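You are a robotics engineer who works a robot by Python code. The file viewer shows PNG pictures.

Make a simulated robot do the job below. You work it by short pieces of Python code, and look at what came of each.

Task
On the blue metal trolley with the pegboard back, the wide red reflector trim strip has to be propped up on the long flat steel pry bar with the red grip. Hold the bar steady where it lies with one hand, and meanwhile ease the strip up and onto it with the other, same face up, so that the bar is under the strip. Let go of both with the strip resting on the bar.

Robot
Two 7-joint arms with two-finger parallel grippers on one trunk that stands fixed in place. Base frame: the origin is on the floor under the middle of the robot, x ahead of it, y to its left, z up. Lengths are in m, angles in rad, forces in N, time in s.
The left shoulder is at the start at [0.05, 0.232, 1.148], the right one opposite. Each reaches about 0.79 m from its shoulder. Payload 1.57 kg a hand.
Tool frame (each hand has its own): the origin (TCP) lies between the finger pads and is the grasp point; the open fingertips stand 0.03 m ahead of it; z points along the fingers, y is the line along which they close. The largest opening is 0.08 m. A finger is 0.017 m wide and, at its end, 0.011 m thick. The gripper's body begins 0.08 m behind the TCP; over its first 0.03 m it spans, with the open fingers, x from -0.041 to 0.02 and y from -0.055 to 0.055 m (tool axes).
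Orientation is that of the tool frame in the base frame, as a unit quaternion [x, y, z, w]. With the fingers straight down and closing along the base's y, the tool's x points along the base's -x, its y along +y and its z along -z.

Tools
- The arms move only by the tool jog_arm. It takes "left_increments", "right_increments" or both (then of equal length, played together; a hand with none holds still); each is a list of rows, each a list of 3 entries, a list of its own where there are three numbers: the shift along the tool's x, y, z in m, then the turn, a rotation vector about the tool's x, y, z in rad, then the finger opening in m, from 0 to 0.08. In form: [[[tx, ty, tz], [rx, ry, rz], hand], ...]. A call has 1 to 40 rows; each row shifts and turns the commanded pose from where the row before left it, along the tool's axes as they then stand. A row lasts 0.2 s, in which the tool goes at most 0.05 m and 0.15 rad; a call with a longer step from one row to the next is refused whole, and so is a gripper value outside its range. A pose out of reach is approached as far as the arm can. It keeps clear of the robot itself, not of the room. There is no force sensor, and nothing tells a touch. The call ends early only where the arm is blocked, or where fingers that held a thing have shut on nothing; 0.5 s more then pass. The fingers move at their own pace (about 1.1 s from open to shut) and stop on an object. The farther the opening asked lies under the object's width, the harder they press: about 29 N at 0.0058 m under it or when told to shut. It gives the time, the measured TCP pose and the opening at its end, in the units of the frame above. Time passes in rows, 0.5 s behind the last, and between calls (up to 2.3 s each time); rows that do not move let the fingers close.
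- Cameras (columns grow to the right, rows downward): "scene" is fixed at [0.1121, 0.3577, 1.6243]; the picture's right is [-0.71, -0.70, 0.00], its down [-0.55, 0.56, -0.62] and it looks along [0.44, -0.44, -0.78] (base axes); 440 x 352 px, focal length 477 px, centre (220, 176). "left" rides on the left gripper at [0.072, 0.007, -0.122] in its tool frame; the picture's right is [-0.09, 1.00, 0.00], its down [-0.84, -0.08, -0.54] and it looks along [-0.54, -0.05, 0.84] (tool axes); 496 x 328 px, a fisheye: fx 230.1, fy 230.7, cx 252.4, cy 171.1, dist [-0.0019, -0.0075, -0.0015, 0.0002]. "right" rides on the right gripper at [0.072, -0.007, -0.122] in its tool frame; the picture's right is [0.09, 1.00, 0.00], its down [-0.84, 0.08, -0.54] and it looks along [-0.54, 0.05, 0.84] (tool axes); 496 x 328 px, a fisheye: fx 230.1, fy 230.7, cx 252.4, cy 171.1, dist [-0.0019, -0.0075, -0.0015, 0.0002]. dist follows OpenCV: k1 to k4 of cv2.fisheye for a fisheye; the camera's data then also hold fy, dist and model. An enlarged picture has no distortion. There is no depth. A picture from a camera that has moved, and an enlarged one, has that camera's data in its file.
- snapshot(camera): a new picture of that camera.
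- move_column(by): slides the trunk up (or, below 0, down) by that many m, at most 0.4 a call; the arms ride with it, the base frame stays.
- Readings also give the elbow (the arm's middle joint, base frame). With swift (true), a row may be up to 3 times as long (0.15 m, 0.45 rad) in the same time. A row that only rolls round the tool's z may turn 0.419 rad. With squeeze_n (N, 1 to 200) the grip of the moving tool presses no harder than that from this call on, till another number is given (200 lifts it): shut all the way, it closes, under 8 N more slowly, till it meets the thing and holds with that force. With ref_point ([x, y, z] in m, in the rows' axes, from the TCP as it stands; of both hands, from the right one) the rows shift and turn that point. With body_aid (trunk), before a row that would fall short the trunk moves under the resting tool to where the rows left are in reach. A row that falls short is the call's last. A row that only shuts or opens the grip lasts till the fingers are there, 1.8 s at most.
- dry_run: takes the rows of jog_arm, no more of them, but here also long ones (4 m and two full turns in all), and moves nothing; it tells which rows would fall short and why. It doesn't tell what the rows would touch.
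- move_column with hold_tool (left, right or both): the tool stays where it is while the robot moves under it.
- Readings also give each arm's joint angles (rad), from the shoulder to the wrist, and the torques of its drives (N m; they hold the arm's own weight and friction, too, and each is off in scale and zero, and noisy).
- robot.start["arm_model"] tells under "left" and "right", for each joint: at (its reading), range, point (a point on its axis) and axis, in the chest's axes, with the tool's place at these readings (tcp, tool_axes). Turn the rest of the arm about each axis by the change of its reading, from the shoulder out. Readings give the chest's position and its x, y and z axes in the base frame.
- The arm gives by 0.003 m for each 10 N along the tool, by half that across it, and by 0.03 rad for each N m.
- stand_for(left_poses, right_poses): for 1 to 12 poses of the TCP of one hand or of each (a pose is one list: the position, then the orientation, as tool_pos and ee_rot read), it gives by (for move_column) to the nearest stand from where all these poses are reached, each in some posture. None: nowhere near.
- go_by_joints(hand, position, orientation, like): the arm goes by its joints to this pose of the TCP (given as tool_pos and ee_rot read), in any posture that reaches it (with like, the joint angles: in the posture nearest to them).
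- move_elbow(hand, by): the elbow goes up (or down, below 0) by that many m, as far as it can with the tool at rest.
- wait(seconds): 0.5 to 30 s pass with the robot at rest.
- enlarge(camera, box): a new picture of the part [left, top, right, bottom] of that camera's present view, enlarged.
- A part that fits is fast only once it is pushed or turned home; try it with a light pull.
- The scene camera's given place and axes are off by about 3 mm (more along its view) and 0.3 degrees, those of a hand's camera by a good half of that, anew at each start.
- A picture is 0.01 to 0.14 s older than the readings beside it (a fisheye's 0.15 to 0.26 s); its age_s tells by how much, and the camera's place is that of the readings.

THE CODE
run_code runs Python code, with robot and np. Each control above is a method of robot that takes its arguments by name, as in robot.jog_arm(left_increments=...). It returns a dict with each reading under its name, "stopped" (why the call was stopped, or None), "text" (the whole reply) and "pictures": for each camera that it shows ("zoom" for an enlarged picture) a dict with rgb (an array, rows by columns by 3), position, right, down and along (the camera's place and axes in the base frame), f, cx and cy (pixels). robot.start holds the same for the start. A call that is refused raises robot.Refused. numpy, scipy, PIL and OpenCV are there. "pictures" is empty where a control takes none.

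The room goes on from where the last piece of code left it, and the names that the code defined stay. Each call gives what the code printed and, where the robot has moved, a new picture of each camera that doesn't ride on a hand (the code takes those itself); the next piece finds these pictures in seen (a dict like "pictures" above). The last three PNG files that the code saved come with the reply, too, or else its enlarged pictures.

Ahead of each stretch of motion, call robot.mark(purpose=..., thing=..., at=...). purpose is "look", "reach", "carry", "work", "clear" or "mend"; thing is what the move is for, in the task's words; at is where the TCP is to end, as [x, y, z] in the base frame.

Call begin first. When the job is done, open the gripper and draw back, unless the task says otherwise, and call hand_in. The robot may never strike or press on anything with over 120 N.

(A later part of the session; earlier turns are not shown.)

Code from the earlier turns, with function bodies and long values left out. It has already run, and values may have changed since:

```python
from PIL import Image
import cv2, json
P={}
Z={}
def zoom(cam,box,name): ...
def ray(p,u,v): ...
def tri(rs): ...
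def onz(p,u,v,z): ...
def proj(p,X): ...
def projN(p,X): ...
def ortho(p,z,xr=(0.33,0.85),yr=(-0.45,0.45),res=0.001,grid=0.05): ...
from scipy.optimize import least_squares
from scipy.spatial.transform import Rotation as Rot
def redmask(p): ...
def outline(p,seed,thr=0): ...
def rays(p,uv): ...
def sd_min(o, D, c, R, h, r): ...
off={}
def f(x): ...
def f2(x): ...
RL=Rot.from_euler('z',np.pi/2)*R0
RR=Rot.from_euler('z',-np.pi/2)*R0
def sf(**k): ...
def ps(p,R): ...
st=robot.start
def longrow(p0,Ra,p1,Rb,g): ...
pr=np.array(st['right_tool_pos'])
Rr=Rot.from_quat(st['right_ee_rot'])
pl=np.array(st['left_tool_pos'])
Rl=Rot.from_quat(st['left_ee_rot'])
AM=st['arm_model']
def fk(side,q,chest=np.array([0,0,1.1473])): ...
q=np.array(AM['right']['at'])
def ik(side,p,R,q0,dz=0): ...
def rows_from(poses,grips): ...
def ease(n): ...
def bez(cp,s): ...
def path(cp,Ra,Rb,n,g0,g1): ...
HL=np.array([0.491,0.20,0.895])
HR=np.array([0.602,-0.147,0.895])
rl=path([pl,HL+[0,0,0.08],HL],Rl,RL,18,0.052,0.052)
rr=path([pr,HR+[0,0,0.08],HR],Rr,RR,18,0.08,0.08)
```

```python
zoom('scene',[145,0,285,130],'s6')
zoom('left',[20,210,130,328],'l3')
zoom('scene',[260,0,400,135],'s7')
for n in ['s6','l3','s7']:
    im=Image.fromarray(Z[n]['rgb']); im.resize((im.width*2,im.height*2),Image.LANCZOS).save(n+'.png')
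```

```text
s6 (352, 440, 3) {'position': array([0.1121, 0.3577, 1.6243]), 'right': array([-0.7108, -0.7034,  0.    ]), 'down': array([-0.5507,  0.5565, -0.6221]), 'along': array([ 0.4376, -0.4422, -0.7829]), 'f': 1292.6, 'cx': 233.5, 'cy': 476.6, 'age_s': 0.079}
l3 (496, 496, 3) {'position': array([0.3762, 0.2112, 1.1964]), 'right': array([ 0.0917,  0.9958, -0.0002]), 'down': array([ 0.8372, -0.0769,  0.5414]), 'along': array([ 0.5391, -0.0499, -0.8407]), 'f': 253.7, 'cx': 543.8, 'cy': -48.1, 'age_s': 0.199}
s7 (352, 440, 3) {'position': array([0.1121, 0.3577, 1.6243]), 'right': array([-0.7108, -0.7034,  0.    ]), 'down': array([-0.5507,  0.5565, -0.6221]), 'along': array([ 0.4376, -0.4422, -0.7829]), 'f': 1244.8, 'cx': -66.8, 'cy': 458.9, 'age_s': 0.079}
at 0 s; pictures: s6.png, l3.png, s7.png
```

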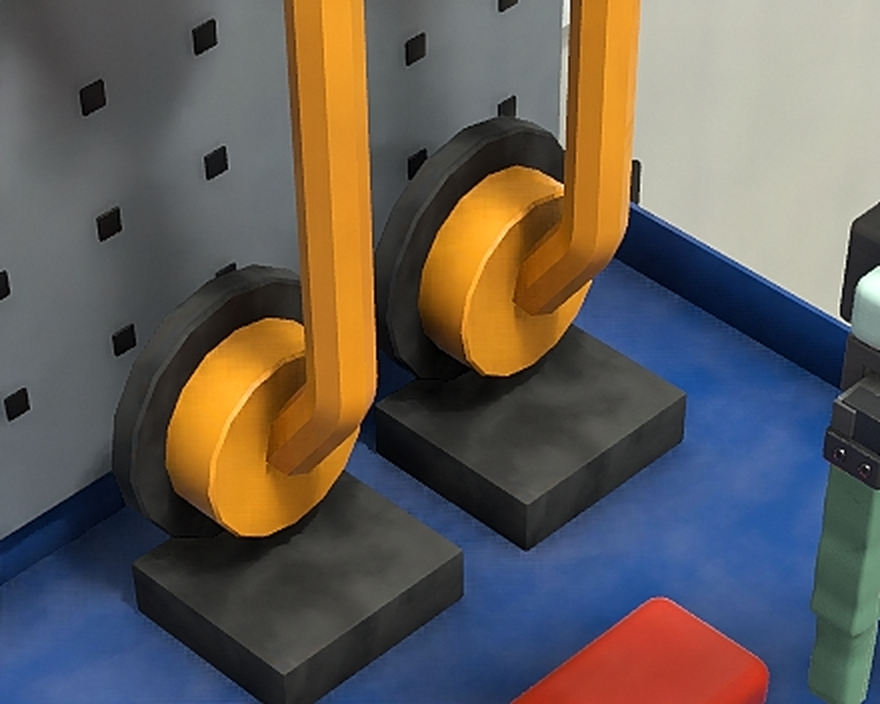

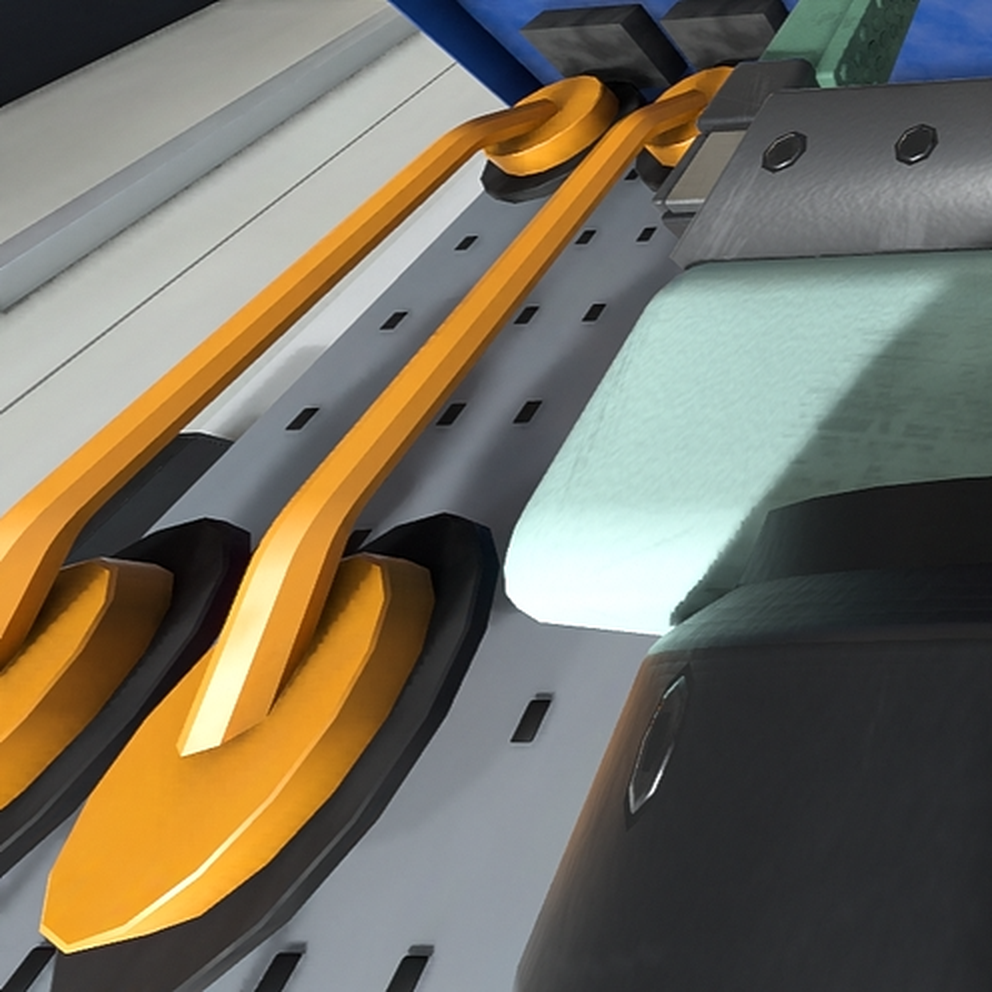

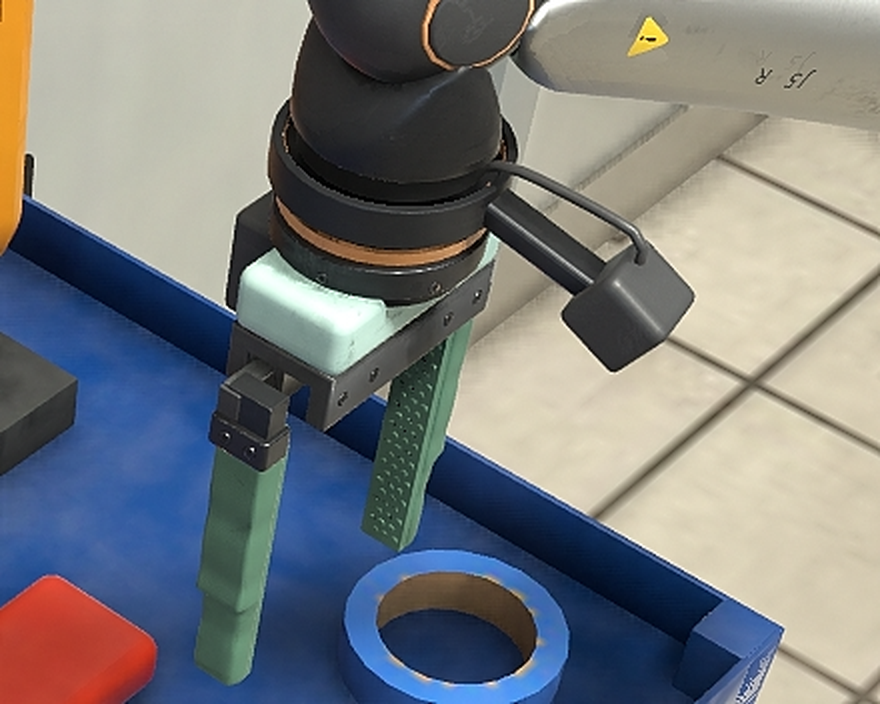

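```python
def plane(p,a,b):
    o,d1=ray(p,*a);_,d2=ray(p,*b);n=np.cross(d1,d2);n/=np.linalg.norm(n);return n,n@o
n1,c1=plane(Z['s6'],(325/2,0),(340/2,380/2));n2,c2=plane(Z['l3'],(610/2,160/2),(345/2,470/2))
for z in [0.92,1.0,1.15]:
    print(np.linalg.solve(np.array([n1,n2,[0,0,1]]),[c1,c2,z]))
print(tri([ray(Z['s6'],340/2,405/2),ray(Z['l3'],638/2,125/2)]))
```

```text
[ 0.7032 -0.1696  0.92  ]
[ 0.6955 -0.1634  1.    ]
[ 0.6811 -0.1518  1.15  ]
(array([ 0.7239, -0.1921,  0.9442]), [0.0034, 0.0034])
at 0 s; pictures: none, as the robot has not moved
```

```python
robot.mark(purpose='reach',thing='pry bar by its red grip (left hand), red reflector trim strip (right hand)',at=[0.491,0.20,0.839])
r=robot.jog_arm(left_increments=rl,right_increments=rr)
print(r['text'])
P1={}
for c in ['left','right']:
    p=robot.snapshot(camera=c)['pictures'][c];P1[c]=p
    Image.fromarray(p['rgb']).resize((992,656),Image.LANCZOS).save(c+'1.png')
```

```text
time_s: 4.0
left_tool_pos: [0.4908, 0.1986, 0.8948]
left_ee_rot: [-0.706, 0.709, 0.0, 0.0]
left_grip_width: 0.0517
left_joint angles: [1.524, 0.677, -1.649, 1.538, -1.604, 1.463, -0.71]
left_joint torques: [11.54, 0.18, 6.53, 0.39, -0.02, -0.16, -0.11]
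left_elbow: [0.2913, 0.3977, 1.139]
right_tool_pos: [0.6012, -0.148, 0.8961]
right_ee_rot: [0.706, 0.709, 0.0, -0.001]
right_grip_width: 0.08
right_joint angles: [1.489, 0.175, -1.557, 0.663, -1.616, 1.508, -1.086]
right_joint torques: [14.53, 0.26, 3.51, 0.24, -0.13, 0.0, 0.02]
right_elbow: [0.3439, -0.2635, 1.1272]
left joints allow a turn about the tool's z of: [2.269, -3.665]
right joints allow a turn about the tool's z of: [4.014, -1.92]
trunk travel left (down, up): [-0.317, 0.126]
chest position: [-0.0004, 0.0002, 1.1476]
chest axes: [[1.0, 0.0, 0.0], [0.0, 1.0, -0.0001], [0.0, 0.0001, 1.0]]
at 4 s; pictures: scene, left1.png, right1.png
```

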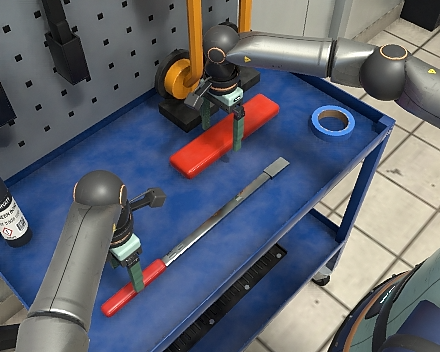

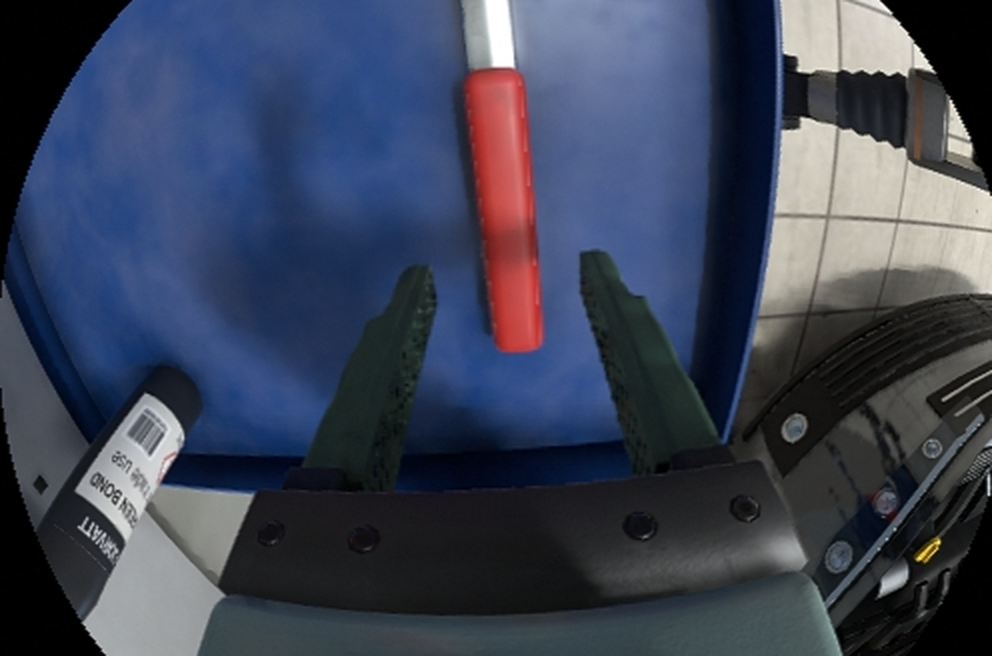

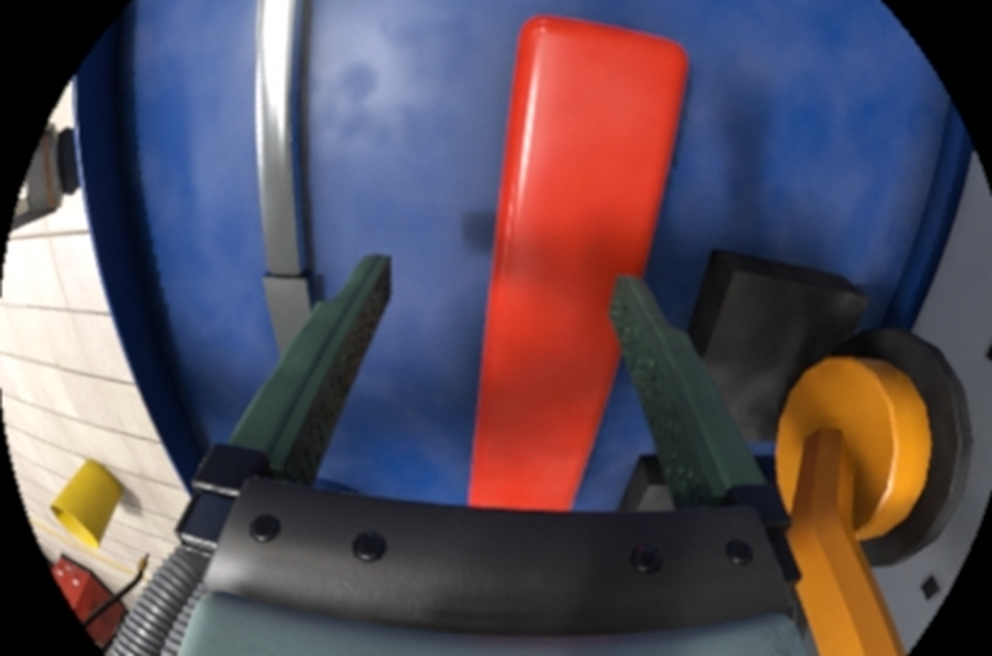

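```python
P1['scene']=seen['scene']
zoom('scene',[150,80,300,200],'s8')
Image.fromarray(np.vstack([ortho(P1['scene'],0.825,xr=(0.42,0.78)),ortho(P1['right'],0.825,xr=(0.42,0.78)),ortho(P1['left'],0.82,xr=(0.42,0.6))])).save('o1.png')
rob=[]
for p,seed,of,dp in [(Z['s8'],(130,210),off['s'],0.5),(P1['right'],(290,80),np.zeros(3),0.5)]:
    uv=outline(p,seed)[::2]+dp
    if p is P1['right']: uv=uv[uv[:,1]<248]
    else: uv=uv[(uv[:,0]<145)|(uv[:,0]>310)|((uv[:,1]>205)&(uv[:,0]<235))]
    o,D=rays(p,uv);rob.append((o+of,D))
def f3(x):
    c=np.array([x[0],x[1],0.805+0.015]);R=Rot.from_euler('z',x[2]).as_matrix()
    return np.concatenate([sd_min(o,D,c,R,np.array([0.0678,0.2975,0.03])/2,0.0089) for o,D in use])
for use in [rob[:1],rob[1:],rob]:
    s3=least_squares(f3,[0.62,-0.17,0],loss='soft_l1',f_scale=0.001,x_scale=0.01);print(s3.x,np.std(s3.fun),np.mean(s3.fun))
```

```text
s8 (352, 440, 3) {'position': array([0.1121, 0.3577, 1.6243]), 'right': array([-0.7108, -0.7034,  0.    ]), 'down': array([-0.5507,  0.5565, -0.6221]), 'along': array([ 0.4376, -0.4422, -0.7829]), 'f': 1400.3, 'cx': 205.3, 'cy': 281.6, 'age_s': 0.099}
[ 0.6342 -0.1961 -0.0068] 0.0003247036219719072 7.162043857800106e-05
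[ 0.6321 -0.1956 -0.015 ] 0.0004813592513086848 0.0006581552296741016
[ 0.6324 -0.1958 -0.0183] 0.0007161228429844257 0.0004268193177924617
at 4 s; pictures: s8.png, o1.png
```

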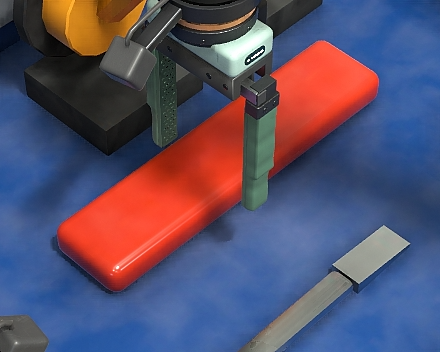

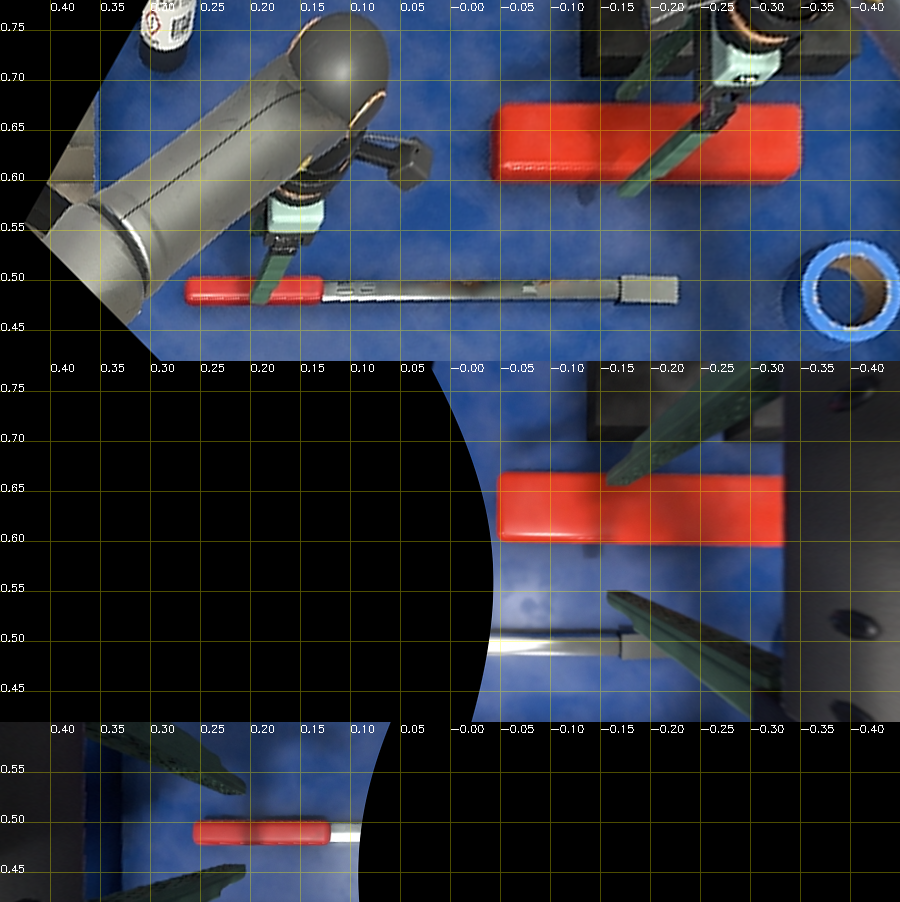

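```python
zoom('right',[105,105,190,190],'r3')
zoom('right',[335,115,485,300],'r4')
zoom('left',[170,0,340,190],'l4')
for n in ['r3','r4','l4']:
    im=Image.fromarray(Z[n]['rgb']); im.resize((im.width*2,im.height*2),Image.LANCZOS).save(n+'.png')
```

```text
r3 (496, 496, 3) {'position': array([ 0.5962, -0.075 ,  1.0177]), 'right': array([ 0.9953,  0.0959, -0.0018]), 'down': array([ 0.0816, -0.8367,  0.5416]), 'along': array([ 0.0503, -0.5393, -0.8406]), 'f': 1000.5, 'cx': 775.0, 'cy': 373.3, 'age_s': 0.2}
r4 (496, 496, 3) {'position': array([ 0.5962, -0.075 ,  1.0177]), 'right': array([ 0.9953,  0.0959, -0.0018]), 'down': array([ 0.0816, -0.8367,  0.5416]), 'along': array([ 0.0503, -0.5393, -0.8406]), 'f': 194.1, 'cx': 79.6, 'cy': 79.6, 'age_s': 0.2}
l4 (496, 496, 3) {'position': array([0.4847, 0.125 , 1.0168]), 'right': array([-0.9956,  0.0943, -0.0003]), 'down': array([0.0791, 0.8366, 0.5421]), 'along': array([ 0.0513,  0.5396, -0.8403]), 'f': 461.1, 'cx': 239.8, 'cy': 456.0, 'age_s': 0.185}
at 4 s; pictures: r3.png, r4.png, l4.png
```

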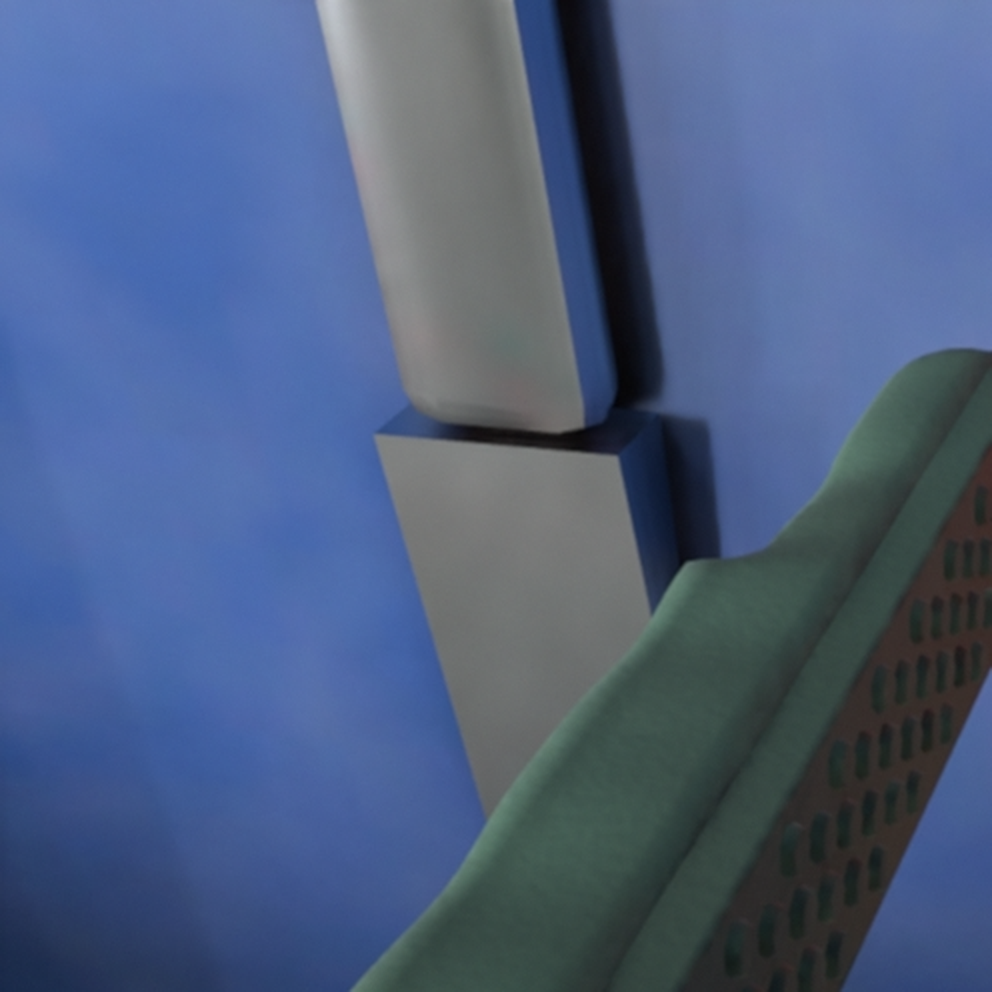

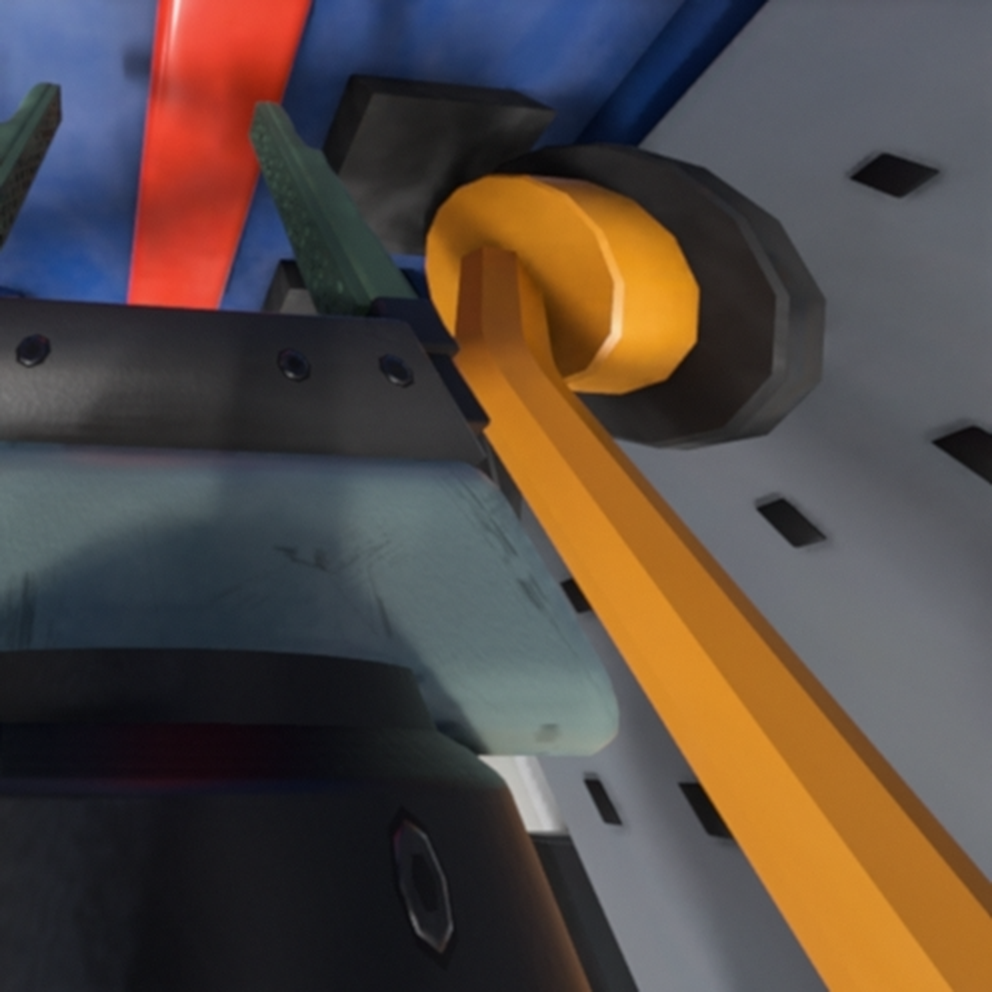

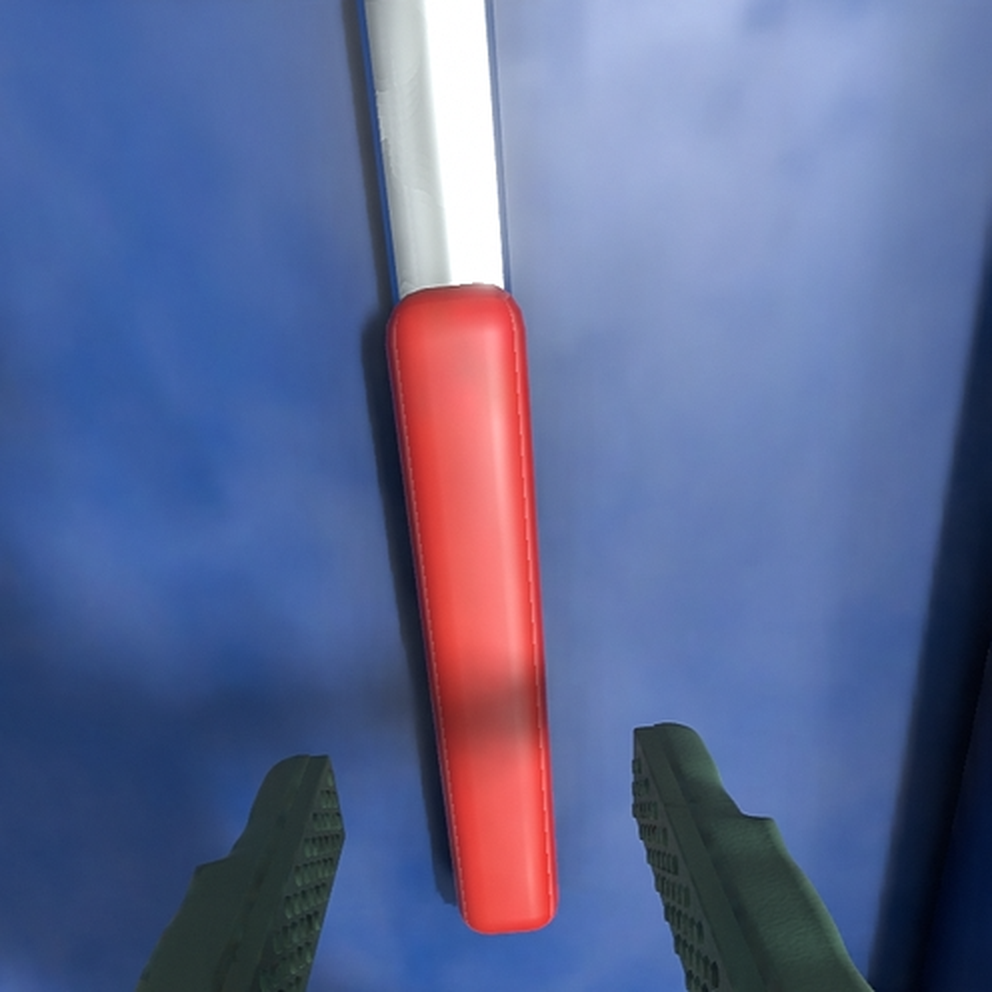

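```python
def h(n,u,v): return ray(Z[n],u/2,v/2)
print('back near',tri([h('r1',469,287),h('r3',374,435)]),tri([h('r1',469,287),h('r3',374,435),ray(Z['s3'],301,172),h('l1',341,421)]))
print('back far',tri([h('r1',459,389),h('r3',618,455)]),tri([h('r1',459,389),h('r3',618,455),ray(Z['s3'],259,142),h('l1',378,481)]))
print('back far bottom',tri([h('r3',661,415),h('l1',401,478)]))
print('block bot',tri([h('r1',499,976),h('r4',352,74)]),tri([h('r1',499,976),h('r4',352,74),ray(Z['s1'],108,112),h('l1',675,818)]))
n3,c3=plane(Z['r4'],(545/2,430/2),(920/2,940/2))
for z in [0.92,1.0,1.15]: print('lifter',np.linalg.solve(np.array([n1,n3,[0,0,1]]),[c1,c3,z]))
print('lifter elbow',tri([h('s6',340,405),h('l3',638,125),h('r4',505,360)]))
# grip fit, free height
obs2=[]
for n,seed,of in [('s4',(220,180),off['s']),('l2',(260,250),off['l']*0.6),('r2',(240,270),0),('l4',(235,250),0)]:
    uv=outline(Z[n],seed)[::4]+0.5;o,D=rays(Z[n],uv);obs2.append((o+of,D))
def f4(x):
    R=Rot.from_euler('z',x[3]).as_matrix();dd=x[8:].reshape(4,3)
    return np.concatenate([sd_min(o+d,D,x[:3],R,np.array(x[4:7])/2,x[7])/0.001 for (o,D),d in zip(obs2,dd)]+[(dd/np.array([[0.004],[0.002],[0.003],[0.0015]])).ravel()])
s4=least_squares(f4,[0.49,0.195,0.813,0,0.026,0.14,0.018,0.005]+[0]*12,loss='soft_l1',x_scale=0.01);print('grip',s4.x)
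# strip, fresh pictures
pR=robot.snapshot(camera='right')['pictures']['right']
uv=outline(pR,(290,80))[::2]+0.5;uv=uv[uv[:,1]<248];use=[rays(pR,uv)]
s3=least_squares(f3,[0.62,-0.17,0],loss='soft_l1',f_scale=0.001,x_scale=0.01);print('strip now',s3.x)
# finger tips in own cameras
def tipcheck(p,pos,quat,pix):
    R=Rot.from_quat(quat);out=[]
    for u,v in pix:
        o,d=ray(p,u/2,v/2);o=R.inv().apply(o-pos);d=R.inv().apply(d);out.append(o+d*(0.03-o[2])/d[2])
    return out
print(tipcheck(Z['r1'],pr,st['right_ee_rot'],[(54,396),(815,465),(61,530),(783,597)]))
print(tipcheck(Z['l4'],np.array(r['left_tool_pos']),r['left_ee_rot'],[(328,756),(635,728)]))
print(tipcheck(Z['r4'],np.array(r['right_tool_pos']),r['right_ee_rot'],[(59,85),(256,102)]))
for deg in [3,4,5,6,7]:
    Rg=Rot.from_euler('z',-0.012)*Rot.from_euler('y',-np.radians(deg))*RR
    G=np.array([0.633,-0.196,0.82])-Rg.apply([0,0,0.024])
    print(deg,G,Rg.apply([0,0,1]),ik('right',G,Rg,np.array(r['right_joint angles']))[0],robot.dry_run(right_increments=[longrow(HR,RR,G-Rg.apply([0,0,0.04]),Rg,0.08),[[0,0,0.04],[0,0,0],0.08]])['text'])
```

```text
back near (array([ 0.478 , -0.1764,  0.8176]), [0.0007, 0.0007]) (array([ 0.4781, -0.1758,  0.8176]), [0.0012, 0.0004, 0.0033, 0.0032])
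back far (array([ 0.5039, -0.1763,  0.8176]), [0.0007, 0.0007]) (array([ 0.504 , -0.1758,  0.8176]), [0.0011, 0.0005, 0.0029, 0.0028])
back far bottom (array([ 0.5043, -0.1754,  0.8065]), [0.0003, 0.0003])
block bot (array([ 0.7119, -0.1427,  0.8072]), [0.0003, 0.0003]) (array([ 0.7134, -0.1427,  0.8045]), [0.0011, 0.0007, 0.0032, 0.0038])
lifter [ 0.5498 -0.031   0.92  ]
lifter [ 0.5616 -0.0425  1.    ]
lifter [ 0.5838 -0.0639  1.15  ]
lifter elbow (array([ 0.7239, -0.1916,  0.9443]), [0.0031, 0.0037, 0.0007])
grip [ 0.4897  0.1921  0.8148  0.0014  0.0253  0.1386  0.0192  0.0078  0.0018
 -0.0027 -0.0033 -0.0002 -0.0006  0.0003 -0.0033 -0.0061  0.0003  0.0005
  0.0026  0.0001]
strip now [ 0.6321 -0.1956 -0.0152]
[array([ 0.0046, -0.0421,  0.03  ]), array([0.0042, 0.0414, 0.03  ]), array([-0.0115, -0.042 ,  0.03  ]), array([-0.0126,  0.0415,  0.03  ])]
[array([ 0.0111, -0.0268,  0.03  ]), array([0.0114, 0.0272, 0.03  ])]
[array([ 0.0082, -0.0406,  0.03  ]), array([0.0082, 0.0423, 0.03  ])]
3 [ 0.6317 -0.196   0.844 ] [ 0.0523 -0.0006 -0.9986] [ 1.4067  0.0762 -1.5605  0.2821 -1.6264  1.3617 -1.3481] every row is in reach
4 [ 0.6313 -0.196   0.8439] [ 0.0698 -0.0008 -0.9976] [ 1.4057  0.1387 -1.5666  0.4101 -1.6397  1.3465 -1.28  ] every row is in reach
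5 [ 0.6309 -0.196   0.8439] [ 0.0871 -0.001  -0.9962] [ 1.4049  0.1805 -1.5711  0.4962 -1.6519  1.3306 -1.2332] every row is in reach
6 [ 0.6305 -0.196   0.8439] [ 0.1045 -0.0013 -0.9945] [ 1.4041  0.2139 -1.5749  0.5653 -1.6643  1.3146 -1.1947] every row is in reach
7 [ 0.6301 -0.196   0.8438] [ 0.1219 -0.0015 -0.9925] [ 1.4032  0.2425 -1.5783  0.6246 -1.6771  1.2987 -1.161 ] every row is in reach
at 4 s; pictures: scene
```

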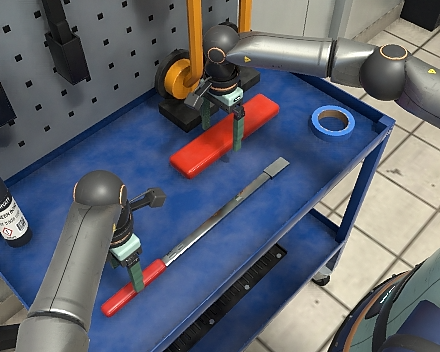

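```python
a=tipcheck(Z['l2'],np.array([0.4482,0.2054,1.0748]),st['left_ee_rot'],[(161,697),(961,627),(196,834),(954,778)])
print(a)
sepA=a[1][1]-a[0][1];sepB=0.054
k=(0.0801-0.0517)/(sepA-sepB);print(sepA,k,'tip z',0.152*k-0.122)
zoom('scene',[110,245,180,315],'s9')
zoom('scene',[190,95,260,165],'s10')
for n,pos,qq,w in [('s9',r['left_tool_pos'],r['left_ee_rot'],0.0259),('s10',r['right_tool_pos'],r['right_ee_rot'],0.04)]:
    im=cv2.resize(Z[n]['rgb'],None,fx=2,fy=2,interpolation=cv2.INTER_CUBIC)
    for sy in [-1,1]:
        for sx in [-1,1]:
            for t in [0,0.011]:
                X=np.array(pos)+Rot.from_quat(qq).apply([sx*0.0085,sy*(w+t),0.03])
                u=proj(Z[n],X-off['s'])*2;cv2.circle(im,(int(u[0]),int(u[1])),2,(255,255,0),-1)
    Image.fromarray(im).save(n+'.png')
```

```text
[array([ 0.01  , -0.0406,  0.03  ]), array([0.01  , 0.0408, 0.03  ]), array([-0.006 , -0.0405,  0.03  ]), array([-0.0069,  0.0408,  0.03  ])]
0.08148397937942067 1.0333292573078126 tip z 0.03506604711078751
s9 (352, 440, 3) {'position': array([0.1121, 0.3577, 1.6243]), 'right': array([-0.7108, -0.7034,  0.    ]), 'down': array([-0.5507,  0.5565, -0.6221]), 'along': array([ 0.4376, -0.4422, -0.7829]), 'f': 2400.6, 'cx': 597.1, 'cy': -347.0, 'age_s': 0.099}
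s10 (352, 440, 3) {'position': array([0.1121, 0.3577, 1.6243]), 'right': array([-0.7108, -0.7034,  0.    ]), 'down': array([-0.5507,  0.5565, -0.6221]), 'along': array([ 0.4376, -0.4422, -0.7829]), 'f': 2400.6, 'cx': 194.9, 'cy': 407.3, 'age_s': 0.099}
at 4 s; pictures: s9.png, s10.png
```

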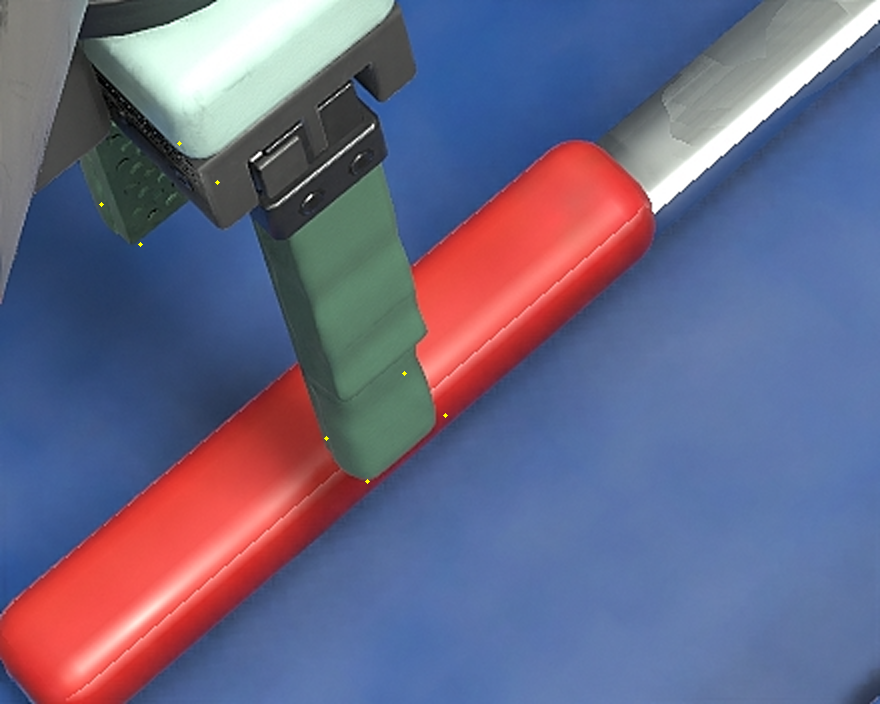

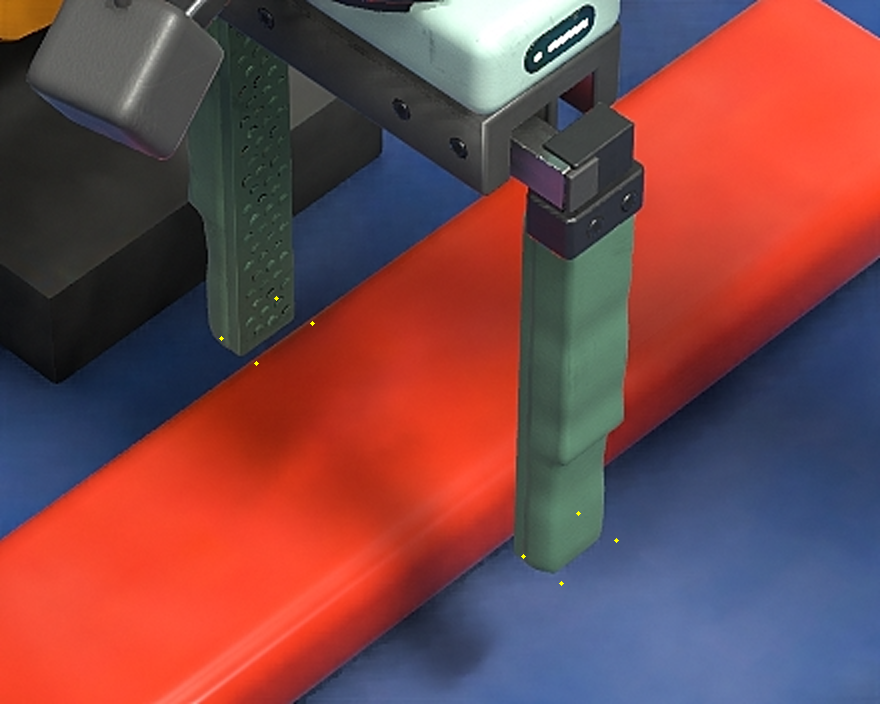

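```python
Rg=Rot.from_euler('z',-0.012)*Rot.from_euler('y',-np.radians(5))*RR
G=np.array([0.6325,-0.196,0.82])-Rg.apply([0,0,0.024])
PG=G-Rg.apply([0,0,0.04])
GL=np.array([0.490,0.20,0.840])
rl=path([HL,GL],RL,RL,8,0.052,0.045)
rr=path([HR,PG+[0,0,0.011],PG],RR,Rg,8,0.08,0.08)
rl+=[[[0,0,0],[0,0,0],0.0]];rr+=[[[0,0,0],[0,0,0],0.08]]
robot.mark(purpose='reach',thing='pry bar by its red grip, to hold it steady',at=[float(v) for v in GL])
r=robot.jog_arm(left_increments=rl,right_increments=rr)
print(r['text'])
P2={}
for c in ['left','right']:
    p=robot.snapshot(camera=c)['pictures'][c];P2[c]=p
    Image.fromarray(p['rgb']).resize((992,656),Image.LANCZOS).save(c+'2.png')
uv=outline(P2['right'],(260,80))[::2]+0.5;uv=uv[uv[:,1]<245];use=[rays(P2['right'],uv)]
s3=least_squares(f3,[0.62,-0.17,0],loss='soft_l1',f_scale=0.001,x_scale=0.01);print('strip now',s3.x,np.std(s3.fun),np.mean(s3.fun))
```

```text
time_s: 6.7
left_tool_pos: [0.489, 0.199, 0.8387]
left_ee_rot: [-0.706, 0.709, 0.0, 0.0]
left_grip_width: 0.0257
left_joint angles: [1.424, 0.654, -1.684, 1.492, -1.672, 1.36, -0.721]
left_joint torques: [11.44, 0.1, 5.89, 0.59, -0.02, -0.05, -0.07]
left_elbow: [0.292, 0.3948, 1.1089]
right_tool_pos: [0.6286, -0.1963, 0.8854]
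right_ee_rot: [0.711, 0.702, 0.031, 0.028]
right_grip_width: 0.08
right_joint angles: [1.47, 0.246, -1.56, 0.627, -1.646, 1.401, -1.175]
right_joint torques: [15.4, 0.0, 3.53, 0.14, -0.09, -0.05, 0.03]
right_elbow: [0.3399, -0.2863, 1.1191]
left joints allow a turn about the tool's z of: [2.269, -3.665]
right joints allow a turn about the tool's z of: [4.189, -1.745]
trunk travel left (down, up): [-0.317, 0.126]
chest position: [-0.0003, -0.0, 1.1476]
chest axes: [[1.0, 0.0, -0.0001], [0.0, 1.0, 0.0001], [0.0001, -0.0001, 1.0]]
strip now [ 0.632  -0.1961 -0.0141] 0.00037646371800176997 0.0009217984753177
at 7 s; pictures: scene, left2.png, right2.png
```

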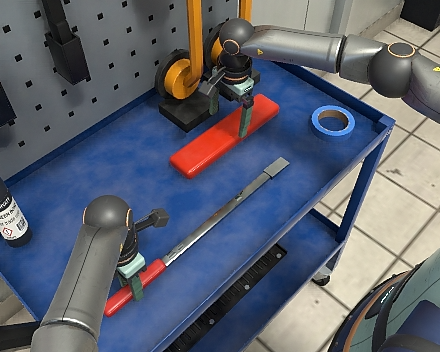

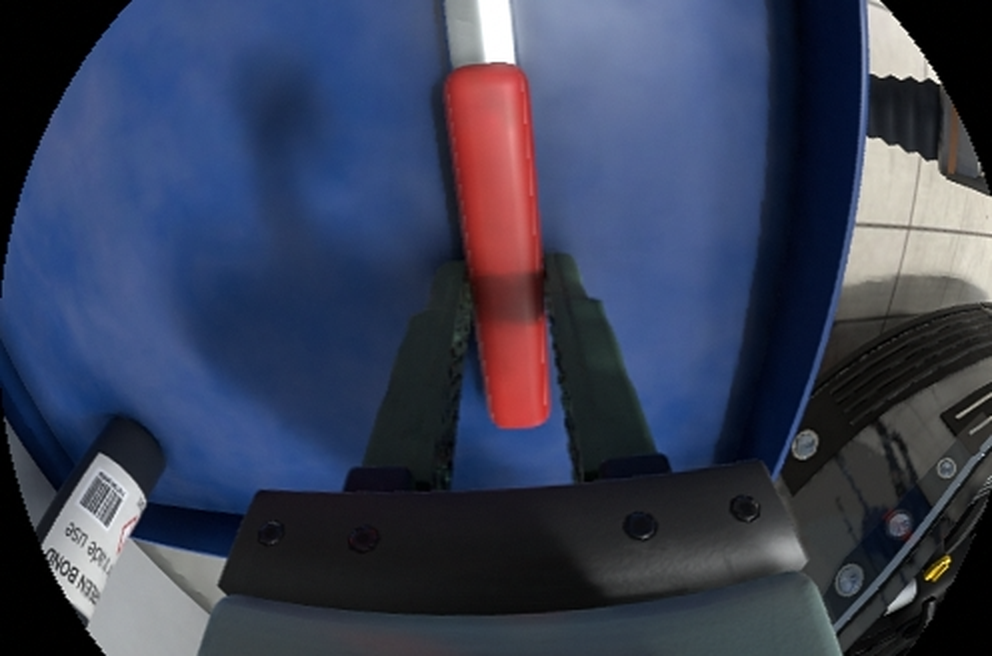

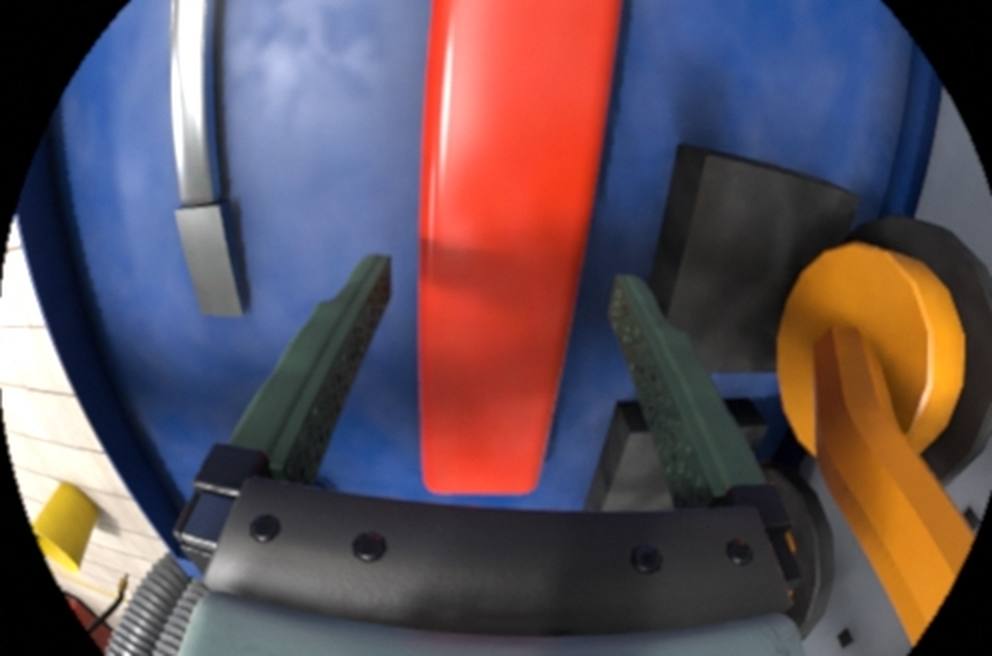

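```python
G2=G+Rg.apply([0,-0.0015,0.001])
rr=path([PG,PG+Rg.apply([0,-0.0015,0.015]),G2],Rg,Rg,7,0.08,0.08)+[[[0,0,0],[0,0,0],0.0]]
robot.mark(purpose='reach',thing='red reflector trim strip',at=[float(v) for v in G2])
r=robot.jog_arm(right_increments=rr)
print(r['text'])
P3={}
p=robot.snapshot(camera='right')['pictures']['right'];P3['right']=p
Image.fromarray(p['rgb']).resize((992,656),Image.LANCZOS).save('right3.png')
def zs(cam,box,n):
    p=robot.enlarge(camera=cam,box=box)['pictures']['zoom'];Z[n]=p
    im=Image.fromarray(p['rgb']); im.resize((im.width*2,im.height*2),Image.LANCZOS).save(n+'.png');return p
zs('scene',[150,80,300,200],'s11');
```

```text
time_s: 9.4
left_tool_pos: [0.489, 0.1991, 0.8387]
left_ee_rot: [-0.706, 0.709, 0.0, 0.0]
left_grip_width: 0.0257
left_joint angles: [1.422, 0.656, -1.684, 1.492, -1.674, 1.36, -0.719]
left_joint torques: [11.97, 0.85, 5.02, 0.14, -0.06, 0.16, -0.09]
left_elbow: [0.292, 0.3948, 1.1089]
right_tool_pos: [0.6281, -0.1963, 0.8426]
right_ee_rot: [0.711, 0.702, 0.032, 0.03]
right_grip_width: 0.0711
right_joint angles: [1.4, 0.202, -1.571, 0.541, -1.658, 1.325, -1.211]
right_joint torques: [14.96, 0.37, 2.95, 0.55, -0.1, 0.06, 0.03]
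right_elbow: [0.3378, -0.2724, 1.1006]
right joints allow a turn about the tool's z of: [4.189, -1.745]
trunk travel left (down, up): [-0.317, 0.126]
chest position: [-0.0003, -0.0, 1.1476]
chest axes: [[1.0, 0.0, -0.0001], [0.0, 1.0, 0.0001], [0.0001, -0.0001, 1.0]]
at 9 s; pictures: scene, right3.png, s11.png
```

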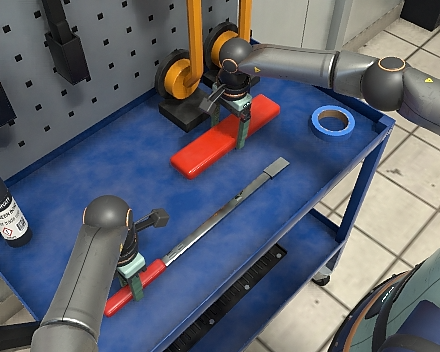

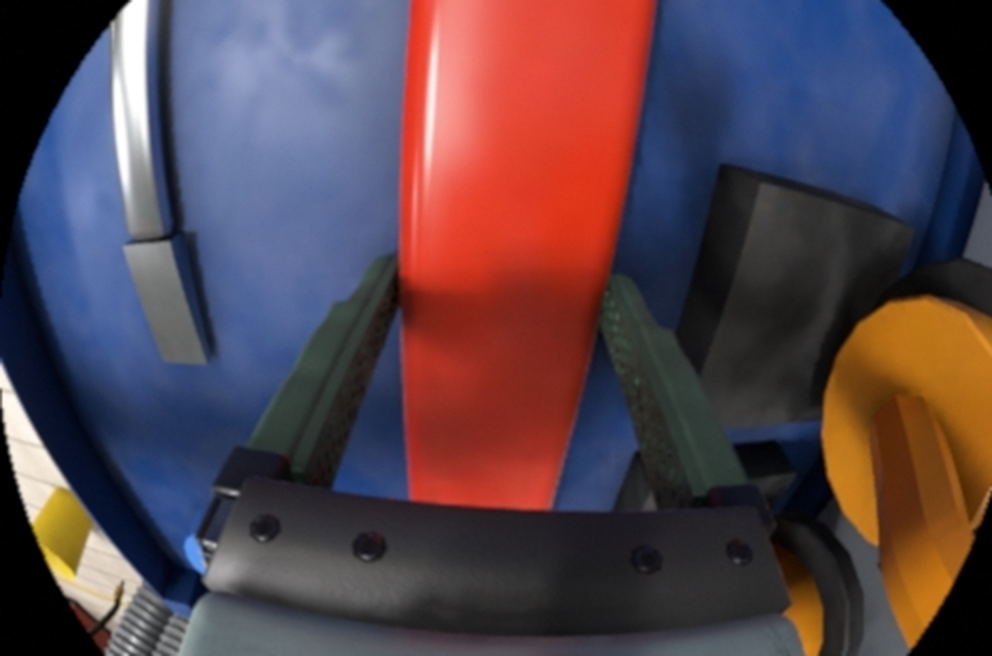

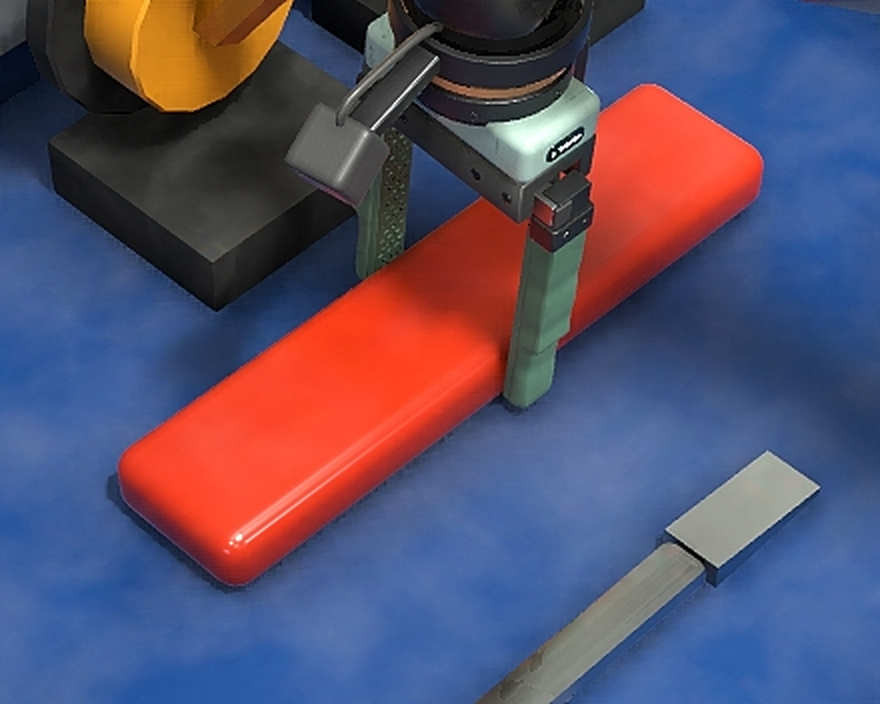

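```python
Rp=Rot.from_euler('z',0.013)*Rg
T=G2+np.array([-0.141,0.116,0.0])
H=T+[0,0,0.028]
rr=path([G2,G2+[-0.002,0,0.04],G2+[-0.03,0.01,0.045],T+[0.015,-0.012,0.045],H],Rg,Rp,18,0,0)
print(robot.dry_run(right_increments=rr)['text'])
robot.mark(purpose='carry',thing='red reflector trim strip, onto the pry bar',at=[float(v) for v in T+[0,0,0.012]])
r=robot.jog_arm(right_increments=rr)
print(r['text'])
P4={}
for c in ['left','right']:
    p=robot.snapshot(camera=c)['pictures'][c];P4[c]=p
    Image.fromarray(p['rgb']).resize((992,656),Image.LANCZOS).save(c+'4.png')
zs('scene',[150,140,310,275],'s12');
```

```text
every row is in reach
time_s: 13.5
left_tool_pos: [0.4889, 0.1991, 0.8387]
left_ee_rot: [-0.706, 0.709, 0.0, 0.0]
left_grip_width: 0.0257
left_joint angles: [1.422, 0.656, -1.684, 1.494, -1.674, 1.36, -0.719]
left_joint torques: [11.95, 0.01, 5.31, -0.23, 0.01, 0.24, -0.12]
left_elbow: [0.2926, 0.3947, 1.1103]
right_tool_pos: [0.488, -0.0806, 0.8727]
right_ee_rot: [0.707, 0.706, 0.032, 0.027]
right_grip_width: 0.0711
right_joint angles: [1.447, 0.394, -1.618, 1.499, -1.754, 1.426, -0.447]
right_joint torques: [12.32, -0.07, 6.16, 0.29, -0.21, -0.06, 0.05]
right_elbow: [0.3283, -0.3257, 1.1122]
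right joints allow a turn about the tool's z of: [3.491, -2.443]
trunk travel left (down, up): [-0.317, 0.126]
chest position: [-0.0003, -0.0, 1.1476]
chest axes: [[1.0, 0.0, -0.0001], [0.0, 1.0, 0.0001], [0.0001, -0.0001, 1.0]]
at 13 s; pictures: scene, left4.png, right4.png, s12.png
```

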